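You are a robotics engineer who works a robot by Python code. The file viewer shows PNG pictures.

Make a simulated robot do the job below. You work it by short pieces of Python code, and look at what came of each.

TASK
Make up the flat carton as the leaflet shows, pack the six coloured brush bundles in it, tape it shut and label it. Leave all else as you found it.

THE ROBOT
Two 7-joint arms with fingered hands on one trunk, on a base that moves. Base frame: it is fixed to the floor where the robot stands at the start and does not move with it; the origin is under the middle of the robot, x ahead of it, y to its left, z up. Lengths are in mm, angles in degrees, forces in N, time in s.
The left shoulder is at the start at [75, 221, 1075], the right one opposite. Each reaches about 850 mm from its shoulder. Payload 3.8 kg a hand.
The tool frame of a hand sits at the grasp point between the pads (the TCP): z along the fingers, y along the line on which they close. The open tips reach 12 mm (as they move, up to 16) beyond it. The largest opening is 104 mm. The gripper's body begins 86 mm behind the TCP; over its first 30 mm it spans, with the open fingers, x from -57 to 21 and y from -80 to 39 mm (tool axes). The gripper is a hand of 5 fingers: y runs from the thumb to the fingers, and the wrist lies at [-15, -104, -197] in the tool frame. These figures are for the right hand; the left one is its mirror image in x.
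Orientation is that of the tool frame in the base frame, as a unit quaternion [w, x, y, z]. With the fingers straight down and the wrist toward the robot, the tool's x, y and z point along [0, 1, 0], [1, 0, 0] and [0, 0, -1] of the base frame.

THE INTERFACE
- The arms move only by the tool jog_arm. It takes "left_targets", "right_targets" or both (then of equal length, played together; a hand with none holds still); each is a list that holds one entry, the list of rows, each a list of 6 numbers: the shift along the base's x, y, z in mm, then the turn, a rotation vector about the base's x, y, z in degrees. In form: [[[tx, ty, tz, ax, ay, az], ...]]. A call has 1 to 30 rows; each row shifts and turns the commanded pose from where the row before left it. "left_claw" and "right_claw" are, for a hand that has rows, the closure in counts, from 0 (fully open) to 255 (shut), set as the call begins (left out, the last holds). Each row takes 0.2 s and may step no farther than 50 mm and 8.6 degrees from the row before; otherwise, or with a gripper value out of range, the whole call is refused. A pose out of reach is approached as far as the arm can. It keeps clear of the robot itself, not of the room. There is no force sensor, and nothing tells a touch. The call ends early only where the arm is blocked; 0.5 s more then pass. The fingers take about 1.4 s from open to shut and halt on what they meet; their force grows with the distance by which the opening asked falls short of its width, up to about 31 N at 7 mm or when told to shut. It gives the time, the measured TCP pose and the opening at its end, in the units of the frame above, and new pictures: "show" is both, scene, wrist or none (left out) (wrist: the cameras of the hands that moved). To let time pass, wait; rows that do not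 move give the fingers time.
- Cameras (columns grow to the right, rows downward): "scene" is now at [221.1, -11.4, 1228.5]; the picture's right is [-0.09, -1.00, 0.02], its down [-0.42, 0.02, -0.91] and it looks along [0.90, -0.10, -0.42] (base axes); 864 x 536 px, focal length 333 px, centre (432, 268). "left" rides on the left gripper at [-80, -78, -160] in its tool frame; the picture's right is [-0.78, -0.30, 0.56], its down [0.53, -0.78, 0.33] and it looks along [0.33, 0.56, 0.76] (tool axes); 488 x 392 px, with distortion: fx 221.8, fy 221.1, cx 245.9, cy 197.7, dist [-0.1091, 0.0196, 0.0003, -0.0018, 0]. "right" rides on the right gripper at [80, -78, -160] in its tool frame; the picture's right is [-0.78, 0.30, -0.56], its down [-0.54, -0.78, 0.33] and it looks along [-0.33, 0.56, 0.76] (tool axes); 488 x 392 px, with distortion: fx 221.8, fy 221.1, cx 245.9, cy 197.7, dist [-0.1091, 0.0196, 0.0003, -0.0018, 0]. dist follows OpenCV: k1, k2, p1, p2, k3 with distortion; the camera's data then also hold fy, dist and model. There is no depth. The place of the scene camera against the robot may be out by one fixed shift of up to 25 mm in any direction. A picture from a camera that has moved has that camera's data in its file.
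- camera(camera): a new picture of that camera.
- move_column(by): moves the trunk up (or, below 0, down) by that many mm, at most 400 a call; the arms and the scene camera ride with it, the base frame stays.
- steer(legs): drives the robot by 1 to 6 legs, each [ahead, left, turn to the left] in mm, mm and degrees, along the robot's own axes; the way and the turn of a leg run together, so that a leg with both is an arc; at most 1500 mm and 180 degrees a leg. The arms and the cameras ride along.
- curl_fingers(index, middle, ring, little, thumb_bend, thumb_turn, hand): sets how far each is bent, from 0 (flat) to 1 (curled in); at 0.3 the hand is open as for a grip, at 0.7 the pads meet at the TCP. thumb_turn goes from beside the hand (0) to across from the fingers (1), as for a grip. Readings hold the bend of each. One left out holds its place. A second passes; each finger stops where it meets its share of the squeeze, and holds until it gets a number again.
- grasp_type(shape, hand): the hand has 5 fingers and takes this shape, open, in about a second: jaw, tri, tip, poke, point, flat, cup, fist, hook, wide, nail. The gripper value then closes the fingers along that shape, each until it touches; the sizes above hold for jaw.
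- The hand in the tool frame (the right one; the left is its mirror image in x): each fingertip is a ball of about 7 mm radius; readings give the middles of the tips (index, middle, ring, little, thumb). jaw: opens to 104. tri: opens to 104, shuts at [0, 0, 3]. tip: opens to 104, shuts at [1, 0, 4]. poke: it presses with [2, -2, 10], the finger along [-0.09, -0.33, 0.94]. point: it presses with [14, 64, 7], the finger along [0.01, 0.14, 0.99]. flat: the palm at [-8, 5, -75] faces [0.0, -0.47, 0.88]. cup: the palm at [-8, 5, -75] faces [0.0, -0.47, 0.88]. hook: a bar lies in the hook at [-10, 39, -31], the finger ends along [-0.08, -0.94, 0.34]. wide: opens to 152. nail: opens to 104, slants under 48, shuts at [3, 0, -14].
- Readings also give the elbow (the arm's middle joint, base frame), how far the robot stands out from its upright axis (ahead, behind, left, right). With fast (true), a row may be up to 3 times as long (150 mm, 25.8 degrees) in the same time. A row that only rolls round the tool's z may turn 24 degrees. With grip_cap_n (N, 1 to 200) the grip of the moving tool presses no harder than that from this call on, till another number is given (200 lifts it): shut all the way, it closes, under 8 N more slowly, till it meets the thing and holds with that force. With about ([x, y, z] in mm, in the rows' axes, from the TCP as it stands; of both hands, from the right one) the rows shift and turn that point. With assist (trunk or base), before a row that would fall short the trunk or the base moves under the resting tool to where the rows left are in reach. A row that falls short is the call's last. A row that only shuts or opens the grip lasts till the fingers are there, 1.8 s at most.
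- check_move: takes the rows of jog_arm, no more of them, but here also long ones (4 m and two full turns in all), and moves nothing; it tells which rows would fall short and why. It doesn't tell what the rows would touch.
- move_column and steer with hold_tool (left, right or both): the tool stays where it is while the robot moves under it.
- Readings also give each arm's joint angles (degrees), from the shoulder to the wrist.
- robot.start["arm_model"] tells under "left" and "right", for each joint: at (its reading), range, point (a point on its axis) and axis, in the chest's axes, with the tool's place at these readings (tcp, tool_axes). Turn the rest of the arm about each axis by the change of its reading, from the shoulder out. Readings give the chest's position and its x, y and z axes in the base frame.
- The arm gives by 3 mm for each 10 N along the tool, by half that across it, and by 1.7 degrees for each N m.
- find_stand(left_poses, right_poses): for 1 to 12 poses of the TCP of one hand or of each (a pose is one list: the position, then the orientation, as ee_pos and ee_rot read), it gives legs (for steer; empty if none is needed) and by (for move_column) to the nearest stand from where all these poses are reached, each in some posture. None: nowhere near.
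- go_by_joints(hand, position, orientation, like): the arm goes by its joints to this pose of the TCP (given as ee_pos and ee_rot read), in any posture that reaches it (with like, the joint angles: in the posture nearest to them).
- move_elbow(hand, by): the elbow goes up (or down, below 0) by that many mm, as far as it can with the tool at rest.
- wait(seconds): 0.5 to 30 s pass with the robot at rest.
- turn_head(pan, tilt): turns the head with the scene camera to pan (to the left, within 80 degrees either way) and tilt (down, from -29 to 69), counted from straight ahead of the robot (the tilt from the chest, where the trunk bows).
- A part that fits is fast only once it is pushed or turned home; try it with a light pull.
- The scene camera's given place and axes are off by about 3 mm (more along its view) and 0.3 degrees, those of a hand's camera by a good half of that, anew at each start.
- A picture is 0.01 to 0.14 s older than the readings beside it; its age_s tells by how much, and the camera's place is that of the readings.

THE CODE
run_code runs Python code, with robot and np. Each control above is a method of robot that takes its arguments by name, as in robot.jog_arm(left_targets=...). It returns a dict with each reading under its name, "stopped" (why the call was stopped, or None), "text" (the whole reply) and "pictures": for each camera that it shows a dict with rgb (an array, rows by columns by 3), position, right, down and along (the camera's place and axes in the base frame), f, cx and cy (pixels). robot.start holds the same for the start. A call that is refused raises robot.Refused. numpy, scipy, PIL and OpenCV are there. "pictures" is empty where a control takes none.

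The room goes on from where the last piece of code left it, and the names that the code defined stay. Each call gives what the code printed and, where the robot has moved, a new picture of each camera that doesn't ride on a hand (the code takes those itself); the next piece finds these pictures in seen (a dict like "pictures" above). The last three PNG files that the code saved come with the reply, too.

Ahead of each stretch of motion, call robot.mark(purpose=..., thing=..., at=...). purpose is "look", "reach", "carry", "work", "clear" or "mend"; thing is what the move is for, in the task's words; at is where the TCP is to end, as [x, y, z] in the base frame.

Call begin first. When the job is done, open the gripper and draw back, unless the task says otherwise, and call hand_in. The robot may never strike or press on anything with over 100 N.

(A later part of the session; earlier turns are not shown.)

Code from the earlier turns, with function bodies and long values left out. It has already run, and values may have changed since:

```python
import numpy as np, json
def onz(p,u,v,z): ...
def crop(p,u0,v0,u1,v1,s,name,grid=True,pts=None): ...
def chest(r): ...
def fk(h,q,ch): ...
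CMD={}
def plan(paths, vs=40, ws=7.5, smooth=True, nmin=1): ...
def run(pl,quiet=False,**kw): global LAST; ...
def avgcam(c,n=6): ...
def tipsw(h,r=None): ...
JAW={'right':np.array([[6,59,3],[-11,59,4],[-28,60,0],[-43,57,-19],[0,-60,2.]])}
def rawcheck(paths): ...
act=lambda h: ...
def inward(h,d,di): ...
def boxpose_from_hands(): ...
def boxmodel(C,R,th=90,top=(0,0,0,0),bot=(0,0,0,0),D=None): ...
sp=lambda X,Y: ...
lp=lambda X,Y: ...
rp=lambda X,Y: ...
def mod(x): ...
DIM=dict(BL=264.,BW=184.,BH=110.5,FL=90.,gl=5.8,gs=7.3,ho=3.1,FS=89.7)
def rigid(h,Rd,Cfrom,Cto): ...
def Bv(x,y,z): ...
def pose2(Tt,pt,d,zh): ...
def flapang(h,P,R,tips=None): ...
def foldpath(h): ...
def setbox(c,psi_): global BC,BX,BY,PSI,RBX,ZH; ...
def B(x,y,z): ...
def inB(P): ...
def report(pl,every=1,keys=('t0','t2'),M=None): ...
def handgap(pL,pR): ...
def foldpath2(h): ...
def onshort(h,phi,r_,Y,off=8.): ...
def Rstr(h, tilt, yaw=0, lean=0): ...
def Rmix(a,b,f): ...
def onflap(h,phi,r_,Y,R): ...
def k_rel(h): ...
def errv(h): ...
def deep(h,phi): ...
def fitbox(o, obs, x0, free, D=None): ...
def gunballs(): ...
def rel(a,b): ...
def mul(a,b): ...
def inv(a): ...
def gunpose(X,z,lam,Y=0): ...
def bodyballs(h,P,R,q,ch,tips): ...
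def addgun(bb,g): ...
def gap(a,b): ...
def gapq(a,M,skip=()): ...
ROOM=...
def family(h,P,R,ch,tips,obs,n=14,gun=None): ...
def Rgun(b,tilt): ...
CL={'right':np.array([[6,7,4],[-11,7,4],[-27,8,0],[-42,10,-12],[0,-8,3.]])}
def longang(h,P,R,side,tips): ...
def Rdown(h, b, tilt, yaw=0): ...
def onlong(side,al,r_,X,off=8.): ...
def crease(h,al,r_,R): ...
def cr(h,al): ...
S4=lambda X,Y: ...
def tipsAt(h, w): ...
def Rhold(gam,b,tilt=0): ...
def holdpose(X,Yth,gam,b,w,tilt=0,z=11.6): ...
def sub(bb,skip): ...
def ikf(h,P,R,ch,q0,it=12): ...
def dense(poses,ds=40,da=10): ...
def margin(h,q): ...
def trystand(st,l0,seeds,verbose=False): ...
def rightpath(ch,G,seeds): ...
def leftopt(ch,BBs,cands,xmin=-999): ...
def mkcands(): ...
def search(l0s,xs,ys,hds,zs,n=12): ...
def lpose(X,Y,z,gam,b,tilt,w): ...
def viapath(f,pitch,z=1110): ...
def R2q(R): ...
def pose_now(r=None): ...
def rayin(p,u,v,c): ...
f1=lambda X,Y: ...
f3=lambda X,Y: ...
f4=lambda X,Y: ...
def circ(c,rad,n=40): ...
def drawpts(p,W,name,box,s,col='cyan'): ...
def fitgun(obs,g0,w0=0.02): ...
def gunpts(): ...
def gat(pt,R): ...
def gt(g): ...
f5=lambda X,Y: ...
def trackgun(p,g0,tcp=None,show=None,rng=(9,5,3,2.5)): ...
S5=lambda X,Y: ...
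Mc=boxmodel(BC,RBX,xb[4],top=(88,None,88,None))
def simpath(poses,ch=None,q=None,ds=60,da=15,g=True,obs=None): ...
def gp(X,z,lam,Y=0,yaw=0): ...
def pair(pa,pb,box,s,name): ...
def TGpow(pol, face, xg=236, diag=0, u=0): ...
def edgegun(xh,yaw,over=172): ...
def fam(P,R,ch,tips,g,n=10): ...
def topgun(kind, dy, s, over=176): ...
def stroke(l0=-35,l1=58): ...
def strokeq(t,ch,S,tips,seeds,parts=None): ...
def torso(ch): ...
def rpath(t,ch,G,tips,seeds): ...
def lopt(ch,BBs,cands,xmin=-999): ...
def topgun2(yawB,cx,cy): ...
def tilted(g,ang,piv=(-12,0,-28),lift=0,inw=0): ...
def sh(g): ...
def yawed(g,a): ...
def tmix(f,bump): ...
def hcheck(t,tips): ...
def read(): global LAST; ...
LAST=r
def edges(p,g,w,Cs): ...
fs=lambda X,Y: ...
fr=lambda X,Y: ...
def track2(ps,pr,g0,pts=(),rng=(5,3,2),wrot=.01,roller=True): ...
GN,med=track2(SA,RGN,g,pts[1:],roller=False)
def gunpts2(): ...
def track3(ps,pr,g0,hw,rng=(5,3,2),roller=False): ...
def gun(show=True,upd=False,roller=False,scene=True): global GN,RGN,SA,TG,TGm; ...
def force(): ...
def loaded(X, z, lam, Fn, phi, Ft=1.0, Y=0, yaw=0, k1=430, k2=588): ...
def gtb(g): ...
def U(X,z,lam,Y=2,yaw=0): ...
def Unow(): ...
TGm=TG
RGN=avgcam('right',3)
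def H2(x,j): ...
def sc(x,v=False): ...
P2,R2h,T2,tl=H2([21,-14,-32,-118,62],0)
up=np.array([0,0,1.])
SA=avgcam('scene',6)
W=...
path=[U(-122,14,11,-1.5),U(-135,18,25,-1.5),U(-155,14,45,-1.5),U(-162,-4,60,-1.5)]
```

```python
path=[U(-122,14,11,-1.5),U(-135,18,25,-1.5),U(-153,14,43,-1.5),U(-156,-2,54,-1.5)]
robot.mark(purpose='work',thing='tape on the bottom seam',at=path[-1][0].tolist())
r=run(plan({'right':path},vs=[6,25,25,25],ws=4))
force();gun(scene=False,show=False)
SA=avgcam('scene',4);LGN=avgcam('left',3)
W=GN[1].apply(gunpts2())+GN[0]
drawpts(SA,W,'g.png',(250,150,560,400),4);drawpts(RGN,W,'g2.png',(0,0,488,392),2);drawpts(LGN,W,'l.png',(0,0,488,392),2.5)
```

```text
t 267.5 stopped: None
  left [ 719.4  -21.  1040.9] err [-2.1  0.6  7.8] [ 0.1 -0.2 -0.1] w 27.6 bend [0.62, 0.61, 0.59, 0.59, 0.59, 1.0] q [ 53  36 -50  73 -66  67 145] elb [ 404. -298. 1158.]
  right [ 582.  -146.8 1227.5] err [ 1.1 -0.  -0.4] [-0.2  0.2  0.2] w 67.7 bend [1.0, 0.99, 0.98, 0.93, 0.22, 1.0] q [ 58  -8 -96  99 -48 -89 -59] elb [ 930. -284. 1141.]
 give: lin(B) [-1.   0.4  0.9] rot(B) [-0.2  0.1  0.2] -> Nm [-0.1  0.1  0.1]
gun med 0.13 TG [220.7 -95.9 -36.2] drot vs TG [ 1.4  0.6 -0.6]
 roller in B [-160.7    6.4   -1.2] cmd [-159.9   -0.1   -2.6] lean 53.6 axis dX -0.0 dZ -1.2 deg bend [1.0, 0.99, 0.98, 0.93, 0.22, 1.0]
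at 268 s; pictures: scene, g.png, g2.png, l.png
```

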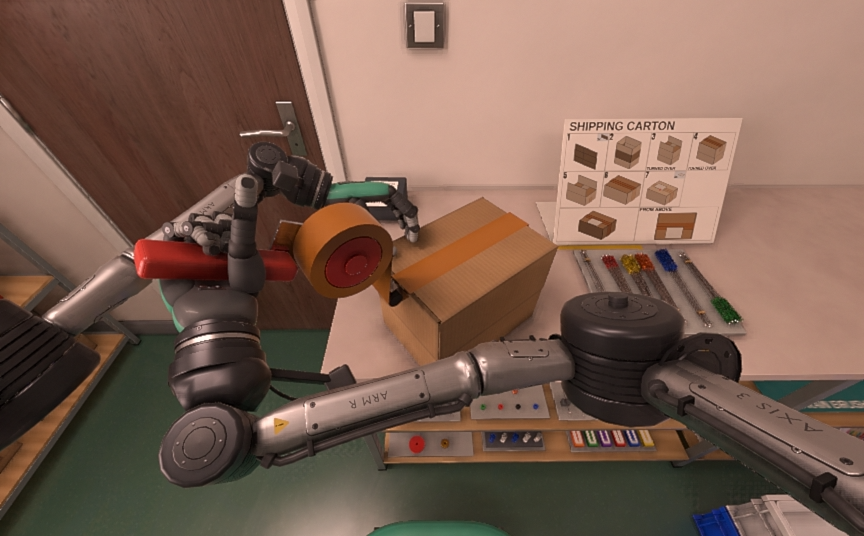

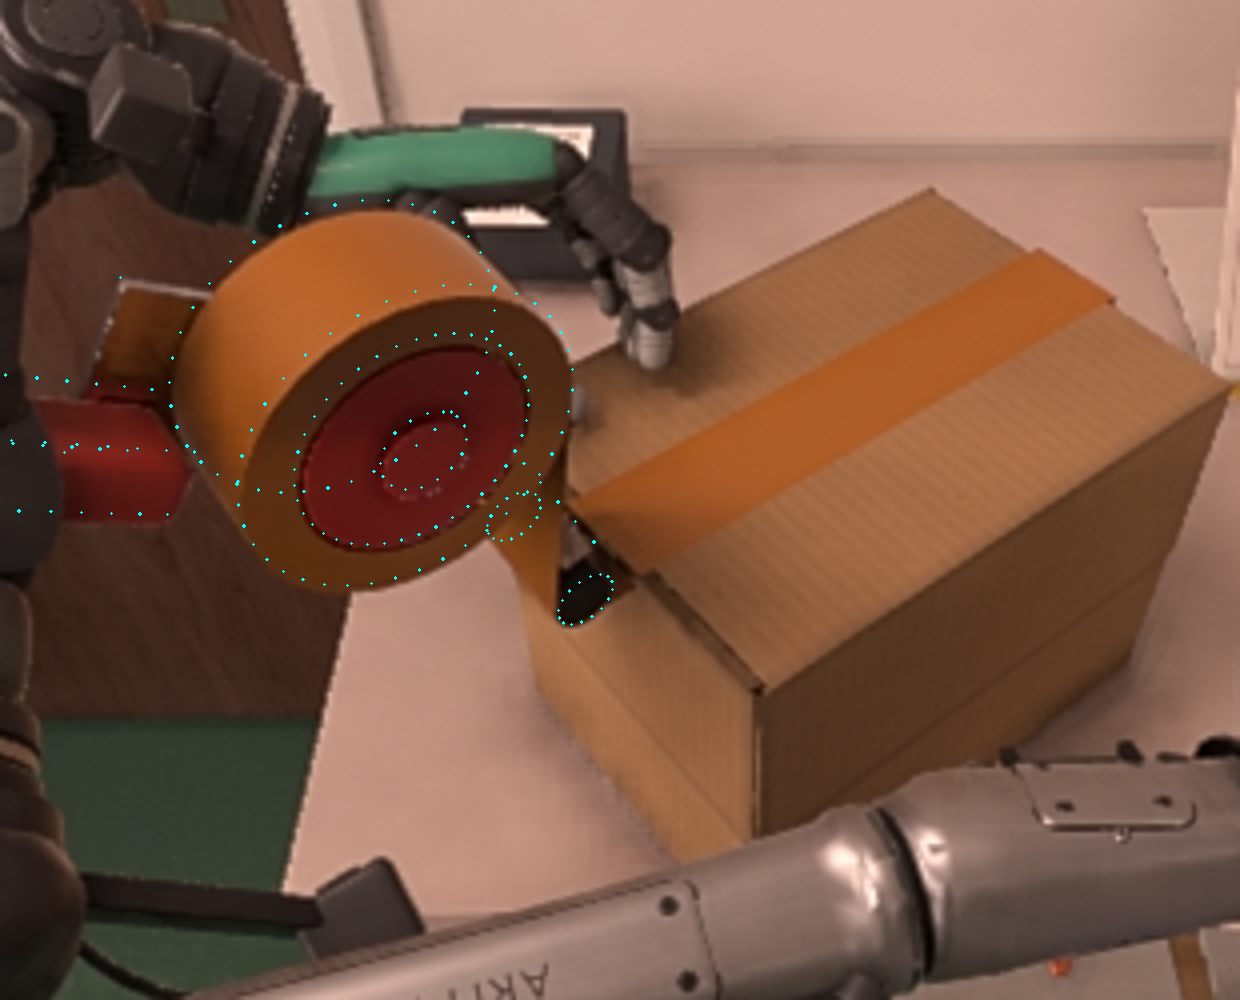

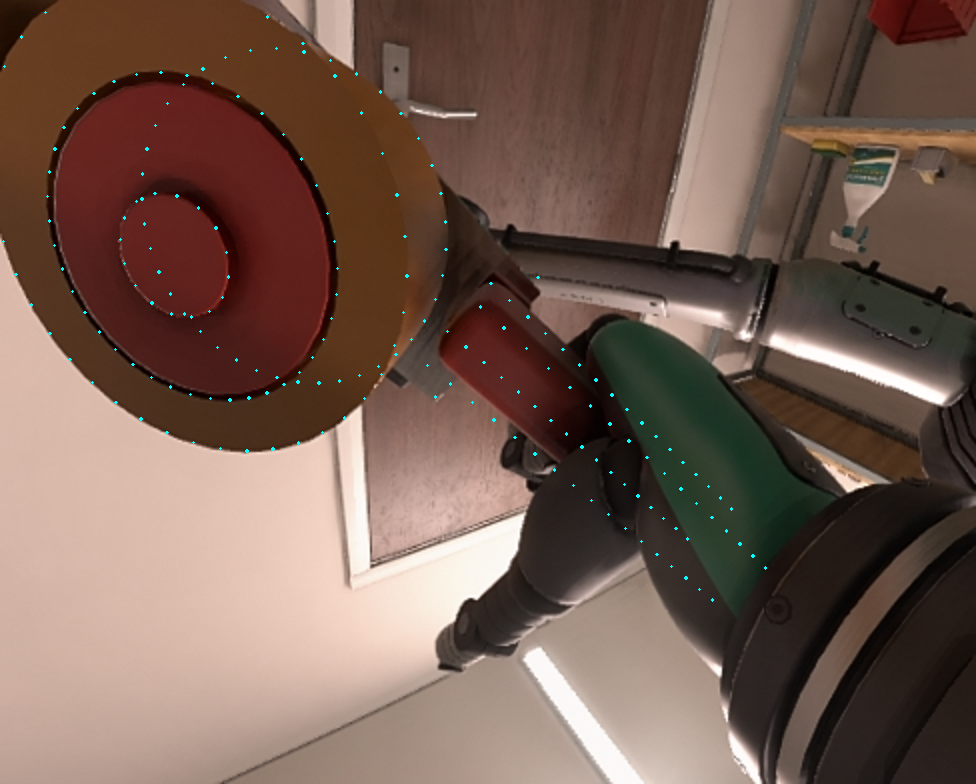

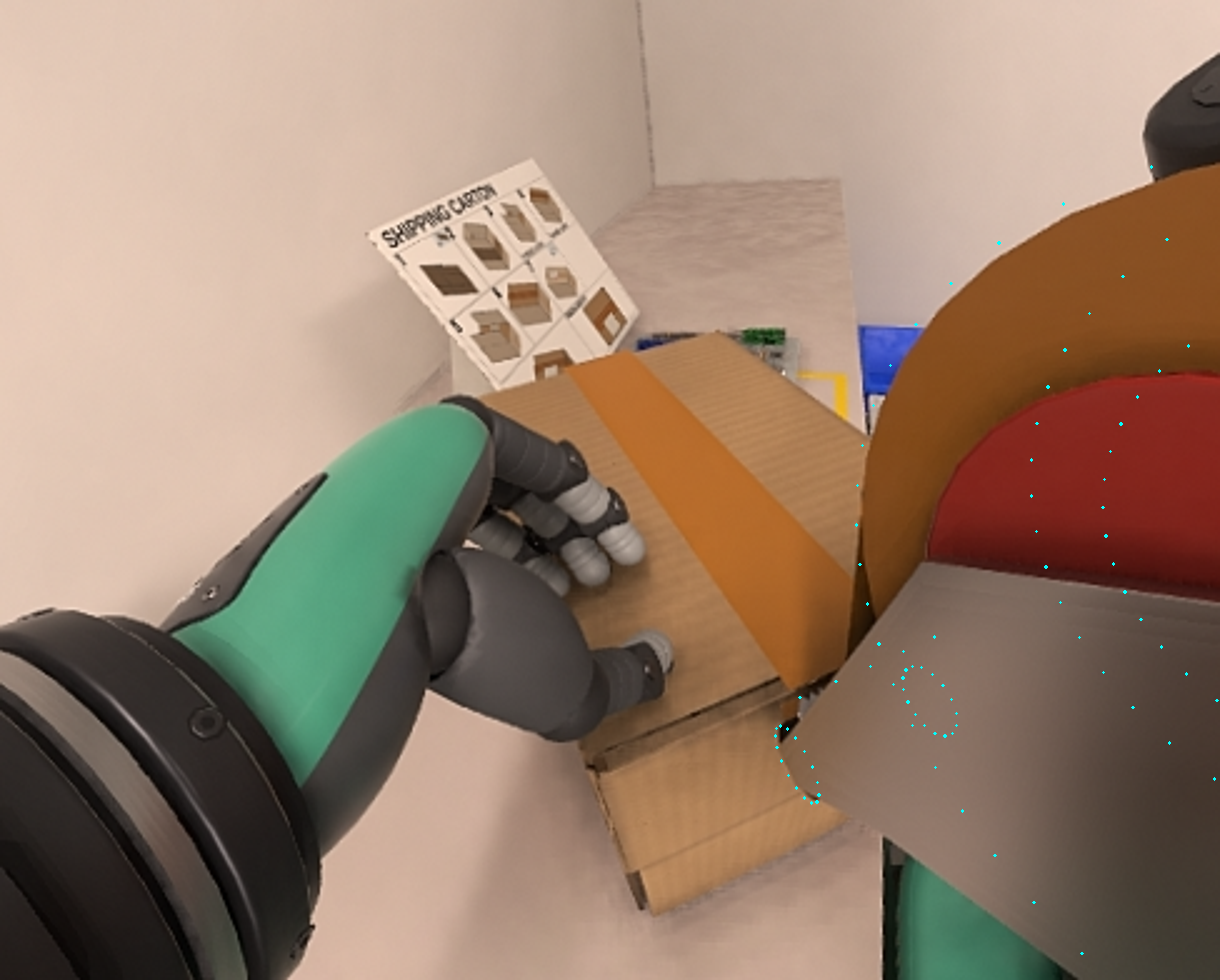

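```python
TG=TGm;a=act('right');bias=errv('right').copy();Rbias=a[1]*CMD['right'][1].inv();e0=bias.copy();er0=Rbias
print(Unow())
path=[U(-150,-8,55,2),loaded(-149,-9,55,7,180,0,Y=2)]
full=path+[loaded(-149,-56,55,7,180,1,Y=2)]
print(rawcheck({'right':full}))
simpath([mul(p,inv(TG)) for p in full],ds=25)
robot.mark(purpose='work',thing='tape tail on the end wall',at=path[-1][0].tolist())
r=run(plan({'right':path},vs=[6,4],ws=1.2))
force();gun(scene=False,show=False)
SA=avgcam('scene',4);LGN=avgcam('left',3)
W=GN[1].apply(gunpts2())+GN[0]
drawpts(SA,W,'g.png',(300,200,500,380),6);drawpts(LGN,W,'l.png',(180,200,420,392),5)
```

```text
(array([-160.7,    6.4,   -1.2]), np.float64(53.6), array([-0. , -1.2]))
every row is in reach

[-150.    2.   -7.] [ 58.  -7. -97.  99. -48. -89. -59.] 0.2 (4, 'roller', 'w3') 340 26 (84, 'fore', 'torso')
[-130.    2.    7.] [ 60.  -5. -99. 100. -48. -88. -62.] 0.3 (-13, 'roller', 't0') 338 27 (88, 'fore', 'torso')
[-131.    2.  -18.] [  58.   -5. -101.   97.  -50.  -88.  -59.] 0.0 (-13, 'roller', 'w3') 335 24 (83, 'wrist', 'waist')
[-132.    2.  -43.] [  57.   -6. -103.   94.  -52.  -88.  -56.] 0.0 (-13, 'roller', 'w3') 333 28 (77, 'wrist', 'waist')
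t 269.3 stopped: None
  left [ 719.7  -21.  1039.9] err [-1.8  0.6  6.8] [ 0.7 -0.5  0.1] w 28.1 bend [0.6, 0.59, 0.6, 0.59, 0.6, 1.0] q [ 53  36 -50  73 -66  66 144] elb [ 407. -296. 1154.]
  right [ 586.4 -144.5 1218.1] err [-0.2 -1.9 -0.4] [-1.2  2.   0.2] w 68.6 bend [0.99, 0.99, 0.97, 0.93, 0.22, 1.0] q [ 49  -5 -92 100 -56 -81 -66] elb [ 945. -311. 1101.]
 give: lin(B) [-2.1 -0.8 -0. ] rot(B) [0.2 2.  0. ] -> Nm [0.1 1.2 0. ]
gun med 0.13 TG [226.8 -95.3 -38.4] drot vs TG [1.3 0.  4.9]
 roller in B [-152.     2.2  -14.5] cmd [-130.4    2.2    6.5] lean 53.3 axis dX -0.7 dZ -1.3 deg bend [0.99, 0.99, 0.97, 0.93, 0.22, 1.0]
at 269 s; pictures: scene, g.png, l.png
```

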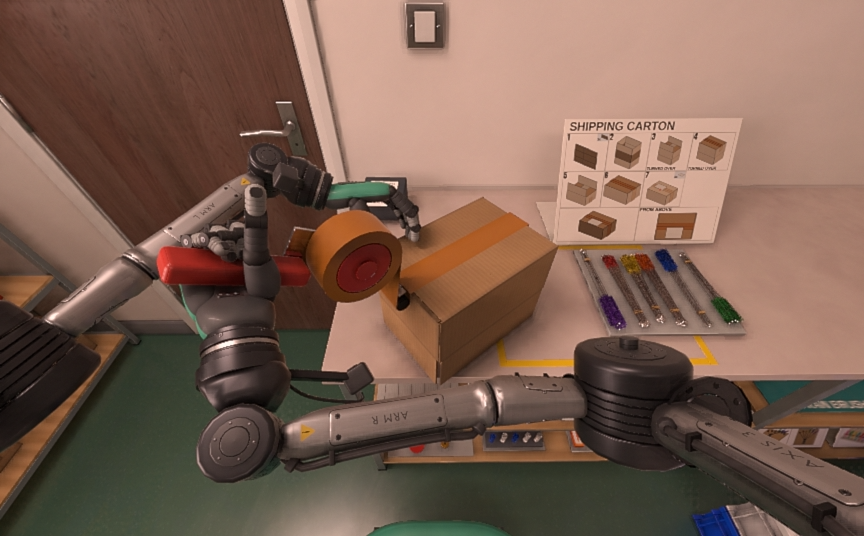

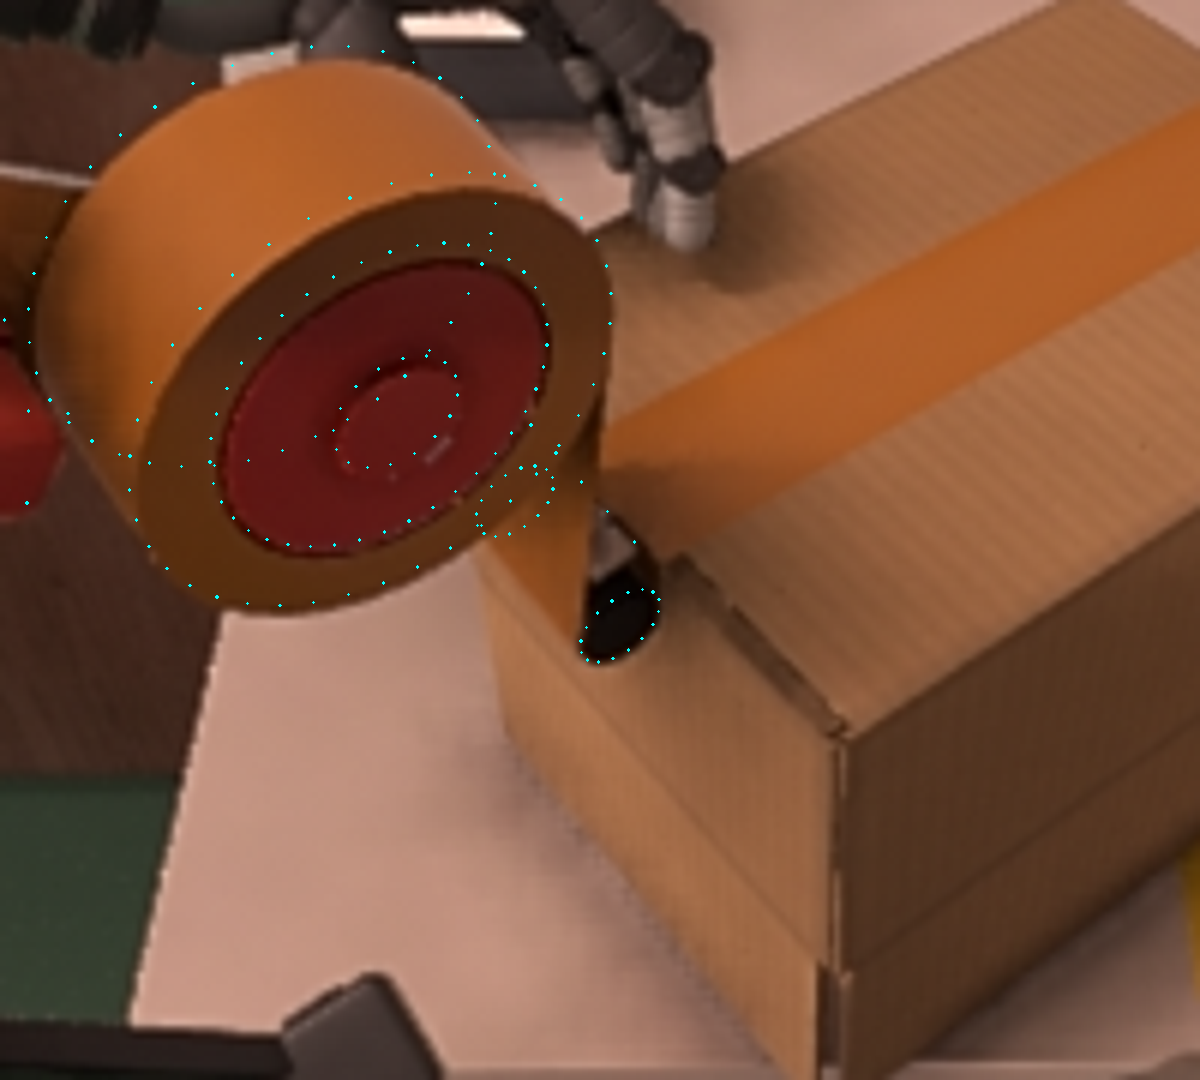

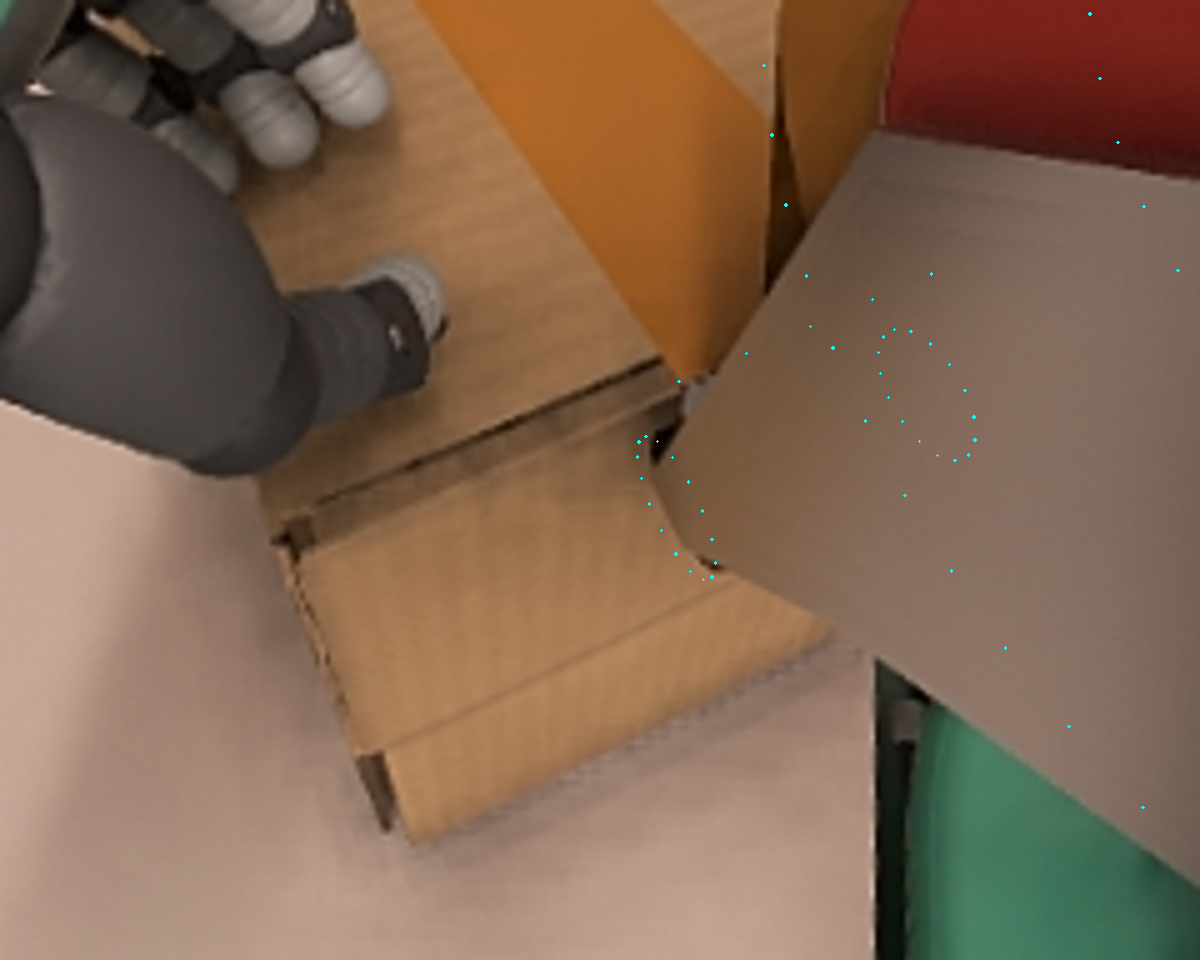

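```python
path=[loaded(-149,-54,55.5,7.3,180,1,Y=2)]
robot.mark(purpose='work',thing='tape tail on the end wall',at=path[-1][0].tolist())
r=run(plan({'right':path},vs=7,ws=1.2))
def lookg():
    global SA,LGN
    force();gun(scene=False,show=False)
    SA=avgcam('scene',4);LGN=avgcam('left',3)
    W=GN[1].apply(gunpts2())+GN[0]
    drawpts(SA,W,'g.png',(300,200,500,380),6);drawpts(LGN,W,'l.png',(180,200,420,392),5)
lookg()
```

```text
t 271.2 stopped: None
  left [ 721.1  -20.  1041.4] err [-0.4  1.6  8.3] [ 0.2 -0.4  0. ] w 28.0 bend [0.6, 0.59, 0.59, 0.59, 0.6, 1.0] q [ 53  35 -50  73 -66  66 145] elb [ 407. -298. 1156.]
  right [ 585.3 -145.4 1170. ] err [-0.1 -1.9 -1.8] [-1.1  1.9  0.2] w 68.6 bend [0.99, 0.99, 0.97, 0.93, 0.22, 1.0] q [ 42  -4 -92  94 -64 -78 -62] elb [ 947. -335. 1078.]
 give: lin(B) [-2.1 -0.8 -1.4] rot(B) [0.3 1.9 0. ] -> Nm [0.2 1.1 0. ]
gun med 0.13 TG [228.2 -94.7 -38.5] drot vs TG [ 1.2 -0.   4.7]
 roller in B [-150.6    2.   -62.1] cmd [-131.7    2.2  -40.1] lean 53.6 axis dX -0.7 dZ -1.2 deg bend [0.99, 0.99, 0.97, 0.93, 0.22, 1.0]
at 271 s; pictures: scene, g.png, l.png
```

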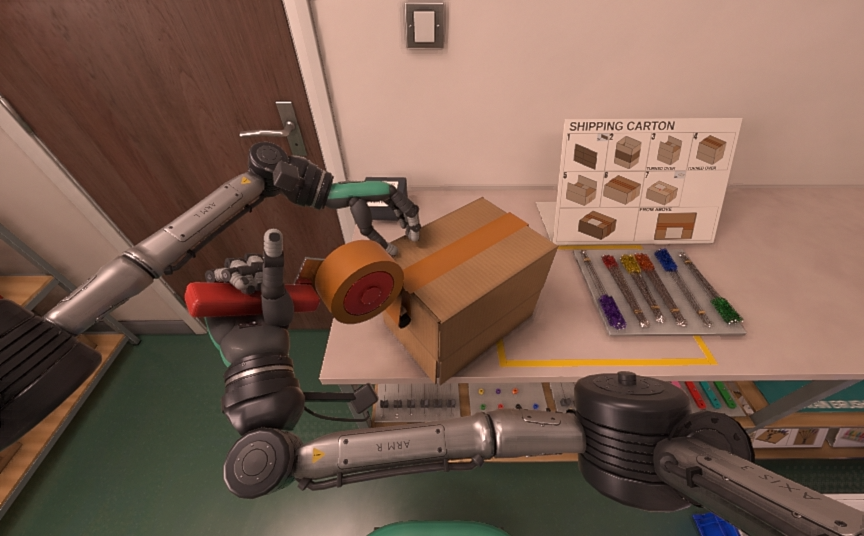

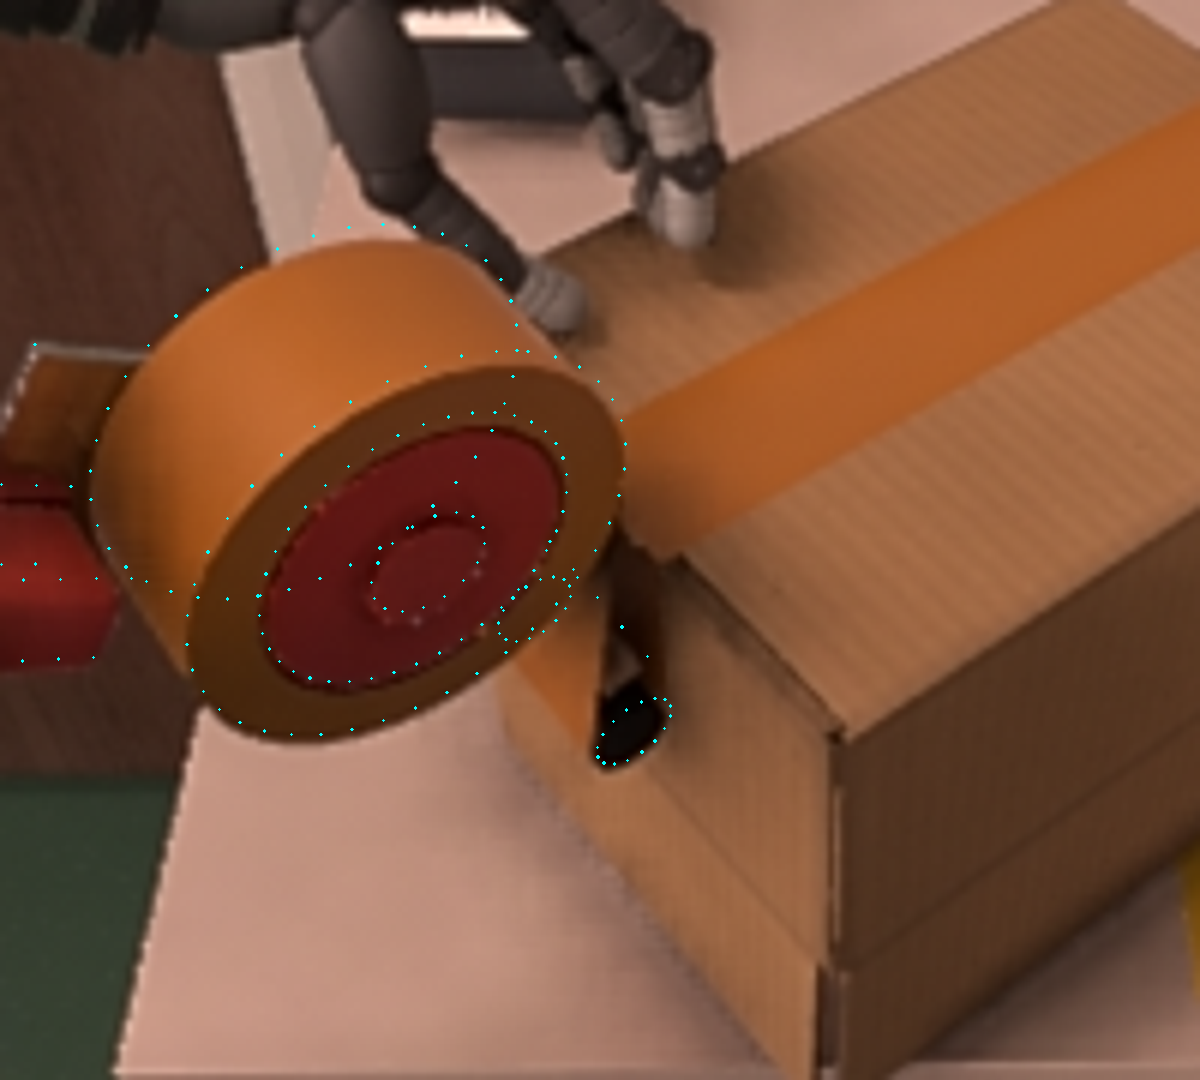

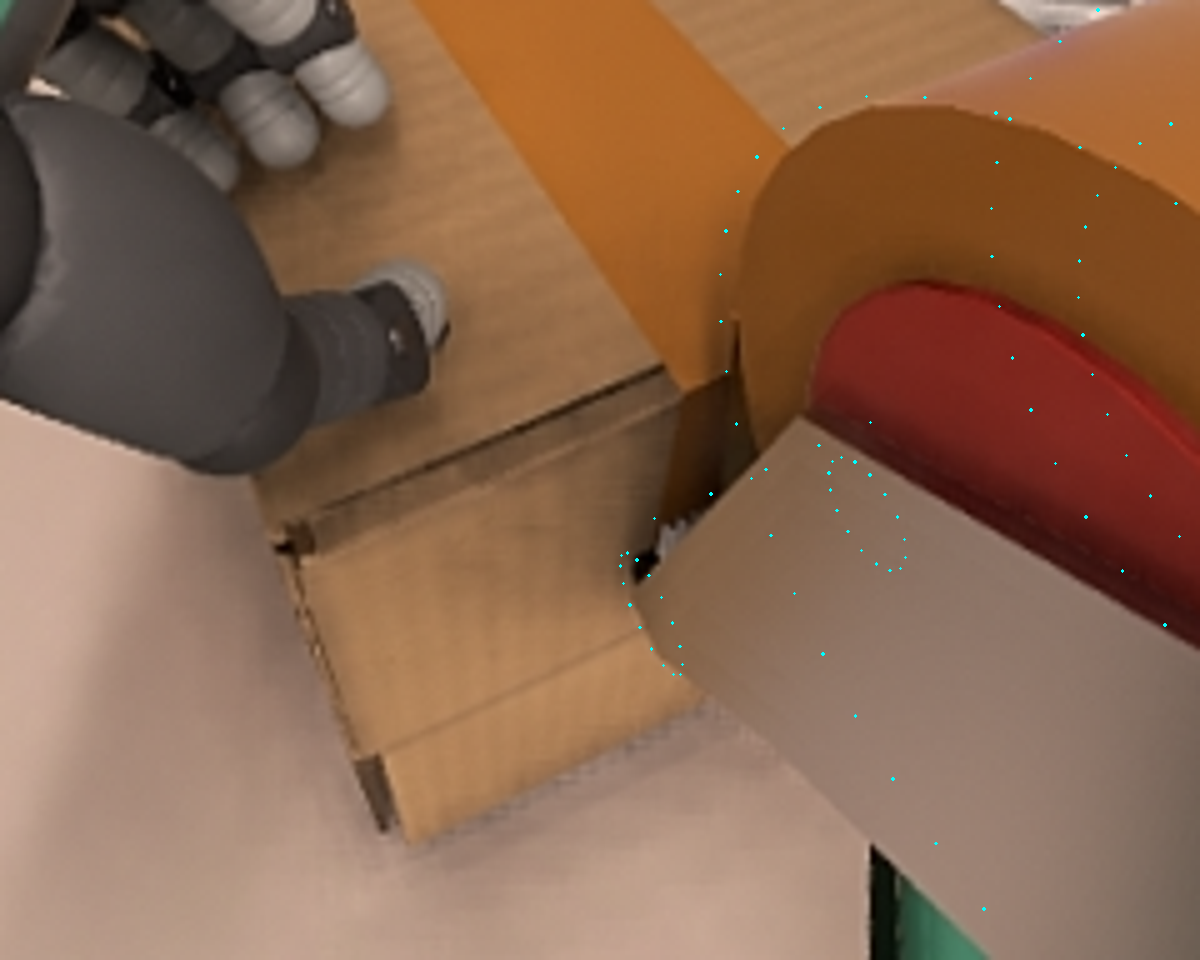

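```python
path=[loaded(-149,-54,47,6,180,0,Y=2),loaded(-150.5,-54,38,6,180,0,Y=2)]
print(rawcheck({'right':path}))
robot.mark(purpose='work',thing='cut the tape',at=path[-1][0].tolist())
r=run(plan({'right':path},vs=12,ws=2.5))
lookg()
```

```text
every row is in reach

t 273.1 stopped: None
  left [ 722.4  -21.4 1042. ] err [0.9 0.2 8.9] [ 0.2 -0.2 -0.1] w 28.7 bend [0.6, 0.59, 0.59, 0.59, 0.55, 1.0] q [ 53  35 -50  73 -66  66 145] elb [ 407. -298. 1156.]
  right [ 637.3 -108.2 1200.6] err [-1.7 -2.8 -1.3] [-1.1  1.6  0.5] w 68.6 bend [0.99, 0.99, 0.97, 0.93, 0.22, 1.0] q [ 41   1 -82 106 -55 -76 -58] elb [ 974. -333. 1076.]
 give: lin(B) [-3.9 -0.7 -1. ] rot(B) [0.1 1.7 0.3] -> Nm [0.1 1.  0.1]
gun med 0.12 TG [226.9 -94.9 -39.2] drot vs TG [ 1.3 -0.   4.4]
 roller in B [-152.5    1.4  -57.8] cmd [-128.1    2.5  -43.7] lean 37.3 axis dX -0.8 dZ -0.9 deg bend [0.99, 0.99, 0.97, 0.93, 0.22, 1.0]
at 273 s; pictures: scene, g.png, l.png
```

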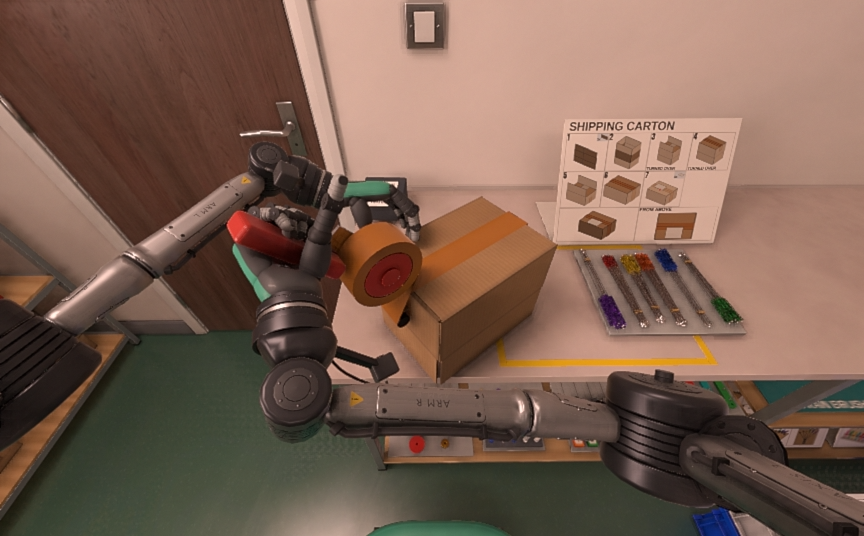

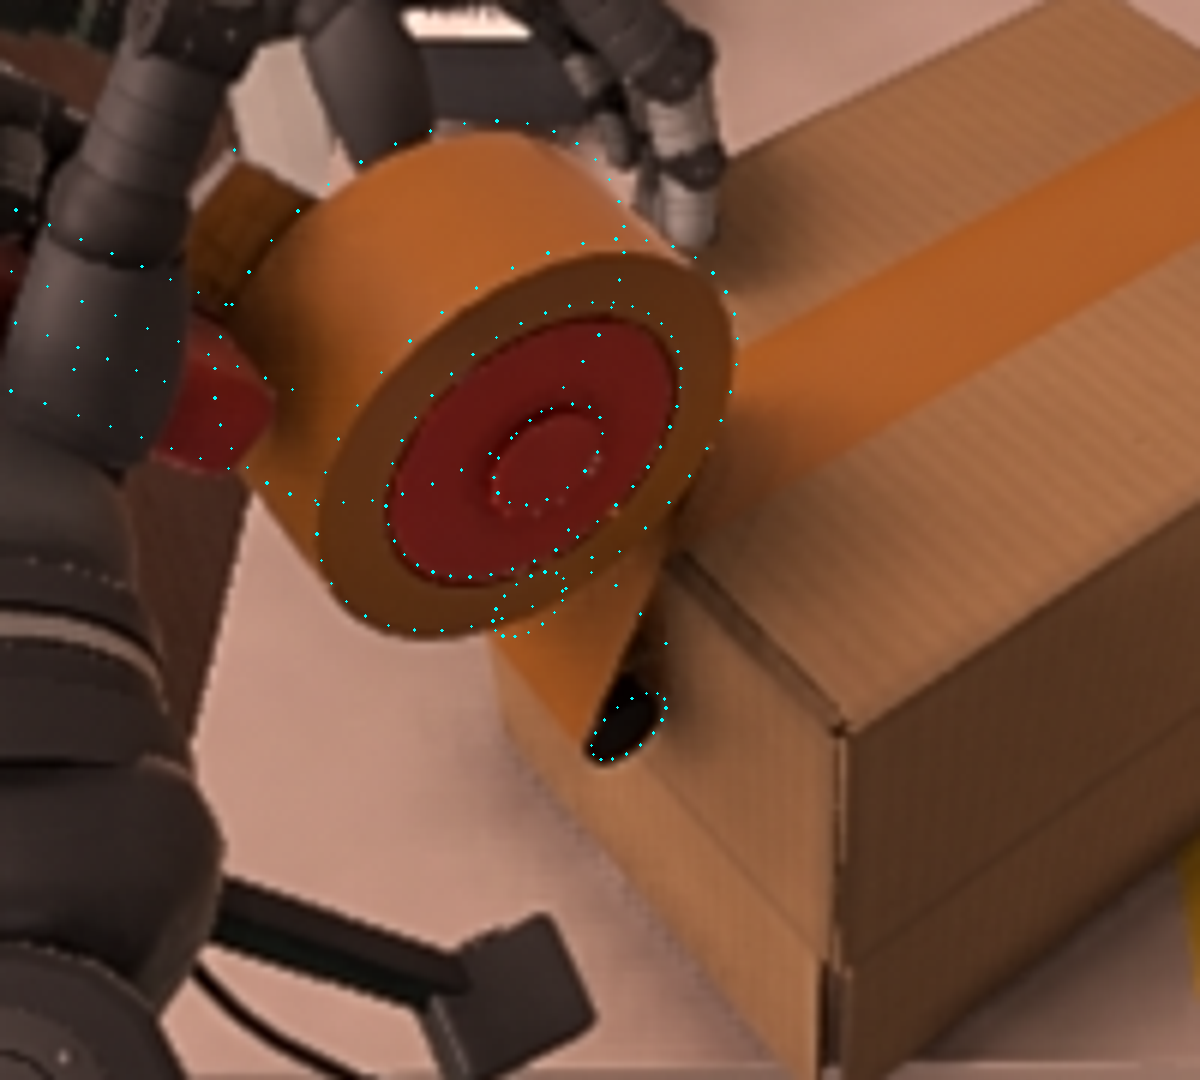

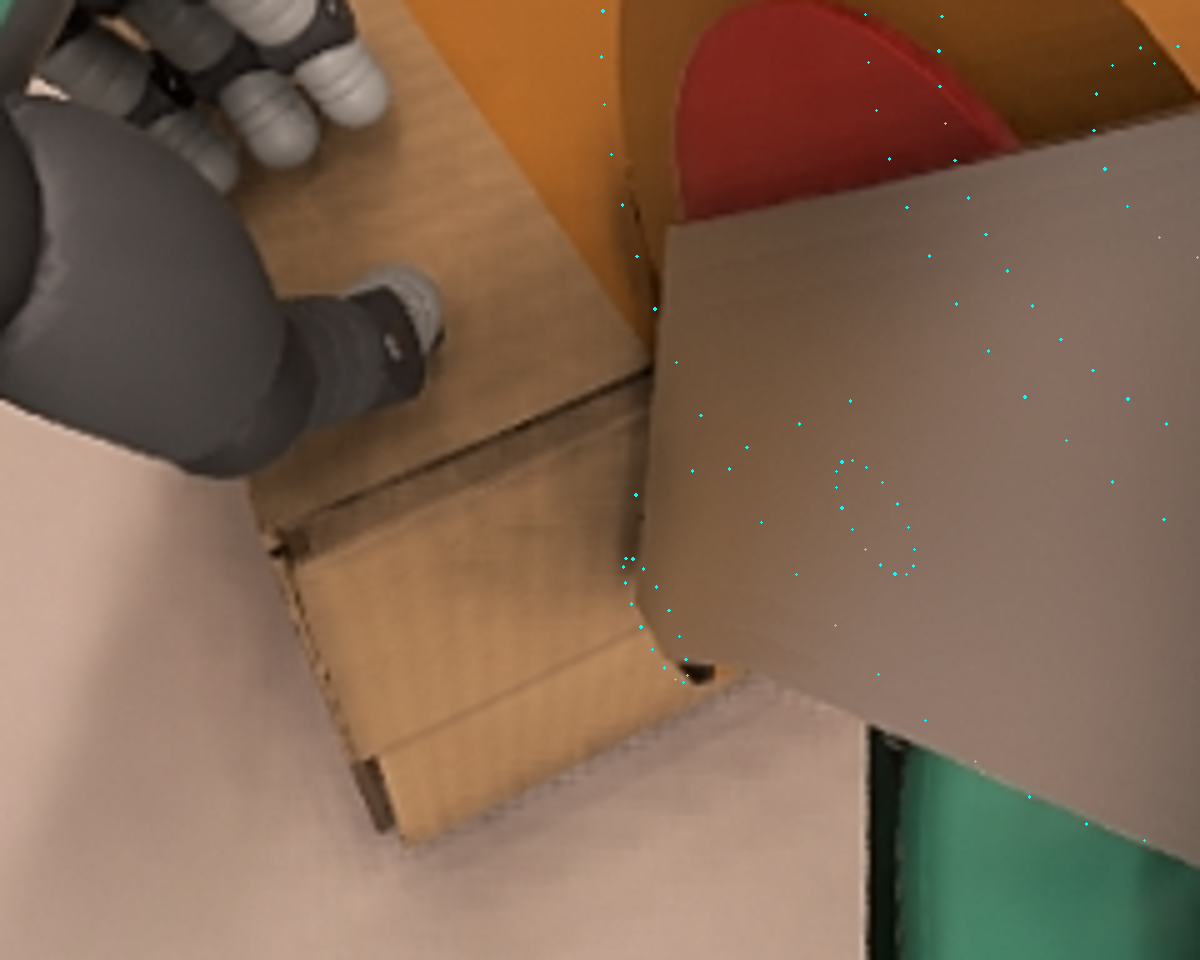

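```python
path=[U(-153,-56,39,2),U(-182,-56,36,-2)]
simpath([mul(p,inv(TG)) for p in path],ds=15)
robot.mark(purpose='clear',thing='tape gun',at=path[-1][0].tolist())
r=run(plan({'right':path},vs=[9,12],ws=2.5))
lookg()
```

```text
[-153.    3.  -55.] [ 40.  -0. -82. 105. -55. -76. -57.] 0.2 (4, 'blade', 'w3') 314 36 (87, 'fore', 'waist')
[-167.    1.  -55.] [ 40.  -2. -82. 104. -55. -77. -56.] 0.1 (17, 'blade', 'w3') 319 40 (82, 'fore', 'waist')
[-182.   -1.  -55.] [ 39.  -3. -82. 104. -55. -78. -56.] 0.1 (31, 'blade', 'w3') 324 42 (76, 'fore', 'torso')
t 274.3 stopped: None
  left [ 721.9  -20.9 1042.3] err [0.4 0.7 9.2] [ 0.1 -0.2 -0. ] w 30.3 bend [0.6, 0.59, 0.59, 0.59, 0.56, 1.0] q [ 53  36 -50  73 -66  67 145] elb [ 409. -297. 1158.]
  right [ 622.5 -124.1 1197.6] err [ 0.9 -1.4 -1.4] [ 0.4 -0.3  0.1] w 68.5 bend [0.99, 0.99, 0.98, 0.93, 0.22, 1.0] q [ 41  -3 -83 104 -55 -80 -56] elb [ 954. -338. 1075.]
 give: lin(B) [-1.  -1.  -1.1] rot(B) [ 0.2 -0.7 -0.1] -> Nm [ 0.1 -0.4 -0.1]
gun med 0.13 TG [224.5 -95.5 -36.1] drot vs TG [0.5 0.4 2.7]
 roller in B [-188.6    0.2  -62.1] cmd [-181.9   -1.4  -55.4] lean 34.1 axis dX -0.3 dZ -0.8 deg bend [0.99, 0.99, 0.98, 0.93, 0.22, 1.0]
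at 274 s; pictures: scene, g.png, l.png
```

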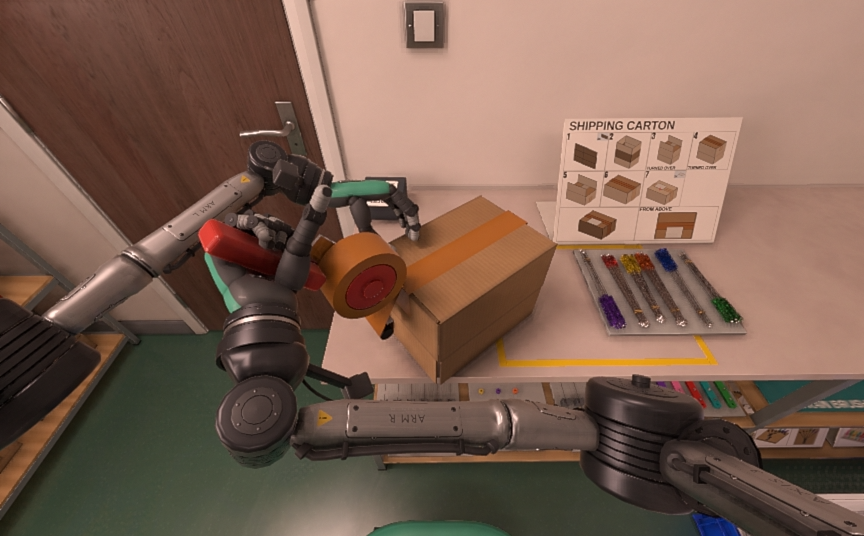

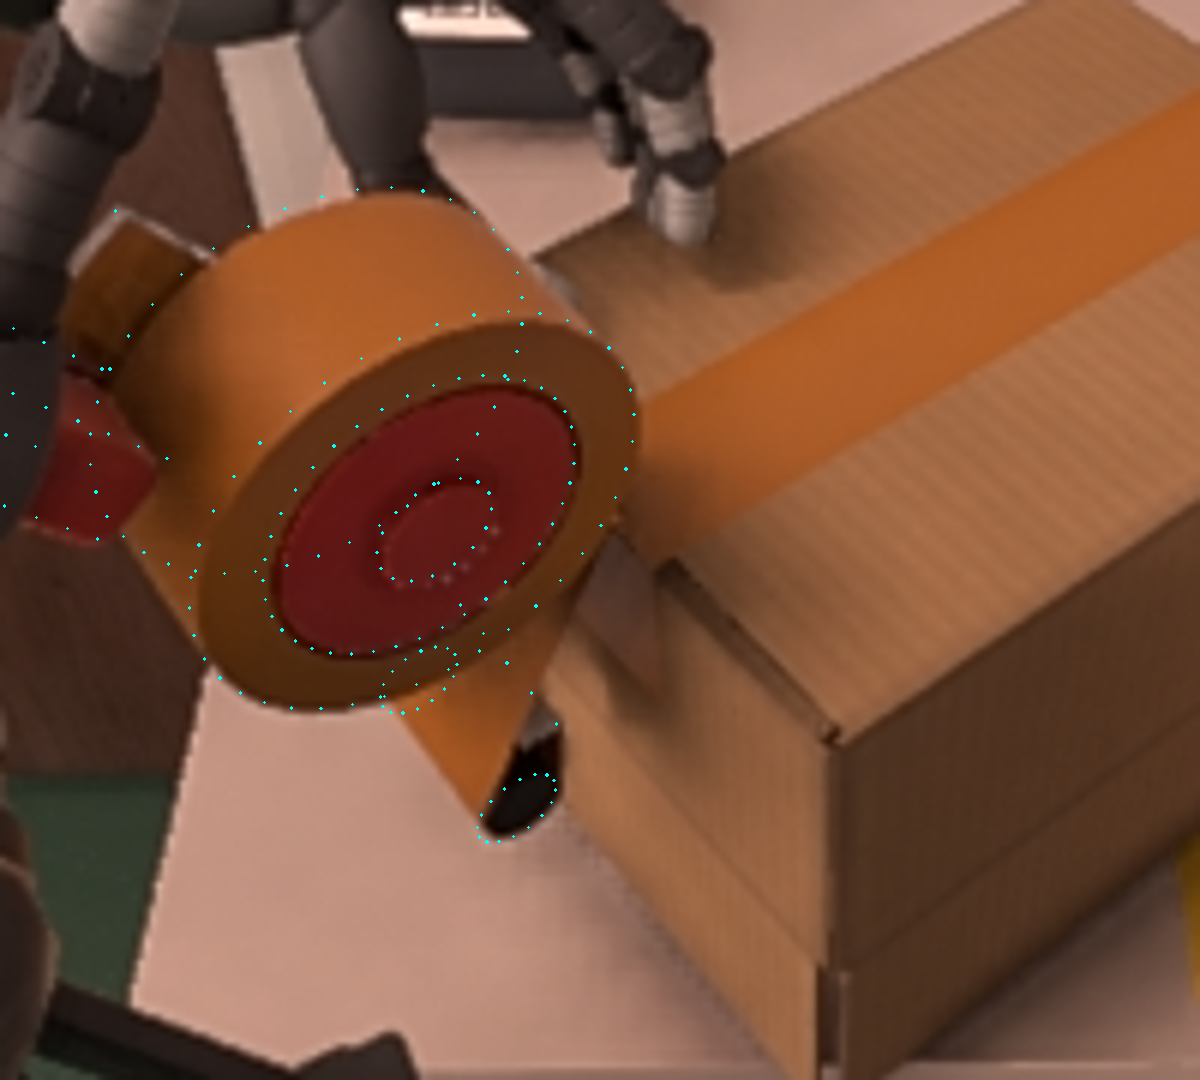

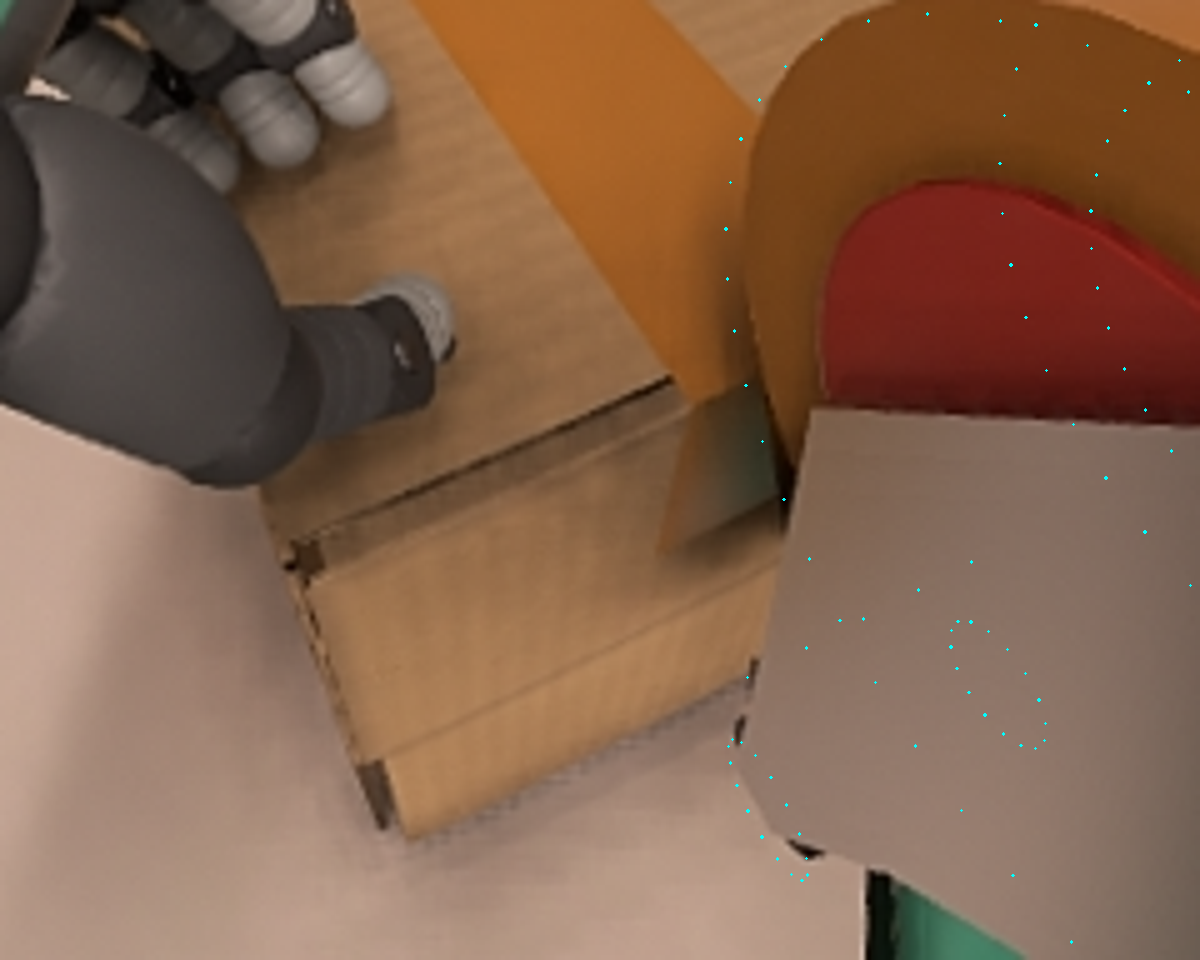

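```python
print({k:np.round(v).tolist() for k,v in ROOM.items()});print(DIM,list(Mc))
for h in('left','right'):
    P,R,pts,axs=fk(h,LAST[h+'_joint angles'],chest(LAST));print(h,'q7 axis in tool',R.T@axs[6],R.T@(pts[5]-P),R.T@(pts[6]-P))
print(JAW,CL)
```

```text
{'leaf': [[1090.0, 197.0, 821.0], [1509.0, 186.0, 821.0], [1510.0, 333.0, 1085.0], [1094.0, 344.0, 1085.0]], 'leafside': [[1090.0, 197.0, 821.0], [1094.0, 420.0, 821.0], [1094.0, 420.0, 900.0], [1090.0, 197.0, 900.0]], 'wall': [[400.0, 468.0, 700.0], [1600.0, 440.0, 700.0], [1600.0, 440.0, 1500.0], [400.0, 468.0, 1500.0]], 'tray': [[1133.0, -80.0, 855.0], [1420.0, -80.0, 855.0], [1420.0, 175.0, 855.0], [1133.0, 175.0, 855.0]], 'dispR': [[719.0, 313.0, 817.0], [719.0, 421.0, 817.0], [719.0, 421.0, 894.0], [719.0, 313.0, 894.0]], 'dispT': [[585.0, 285.0, 897.0], [719.0, 285.0, 897.0], [719.0, 421.0, 897.0], [585.0, 421.0, 897.0]]}
{'BL': 264.0, 'BW': 184.0, 'BH': 110.5, 'FL': 90.0, 'gl': 5.8, 'gs': 7.3, 'ho': 3.1, 'FS': 89.7} ['w0', 't0', 'b0', 'w1', 'b1', 'w2', 't2', 'b2', 'w3', 'b3']
left q7 axis in tool [-0.  -0.6 -0.8] [  15.  -104.5 -197.3] [  15.   -71.3 -153.3]
right q7 axis in tool [0.  0.6 0.8] [ -15.1 -104.5 -197.2] [ -15.   -71.4 -153.3]
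{'right': array([[  6.,  59.,   3.],
       [-11.,  59.,   4.],
       [-28.,  60.,   0.],
       [-43.,  57., -19.],
       [  0., -60.,   2.]]), 'left': array([[ -6.,  59.,   3.],
       [ 11.,  59.,   4.],
       [ 28.,  60.,   0.],
       [ 43.,  57., -19.],
       [ -0., -60.,   2.]])} {'right': array([[  6.1,  10. ,   3.9],
       [-10.7,   9.7,   3.6],
       [-26.2,  11.5,  -0.4],
       [-42.6,  11.7, -12.2],
       [  0.4, -10.9,   3.2]]), 'left': array([[ -5.4,  11.5,   3.4],
       [ 10.7,   9.8,   3.9],
       [ 27.3,  12.4,   0.2],
       [ 42.9,  13.1, -11.5],
       [  0. , -10.9,   3.1]])}
at 274 s; pictures: none, as the robot has not moved
```

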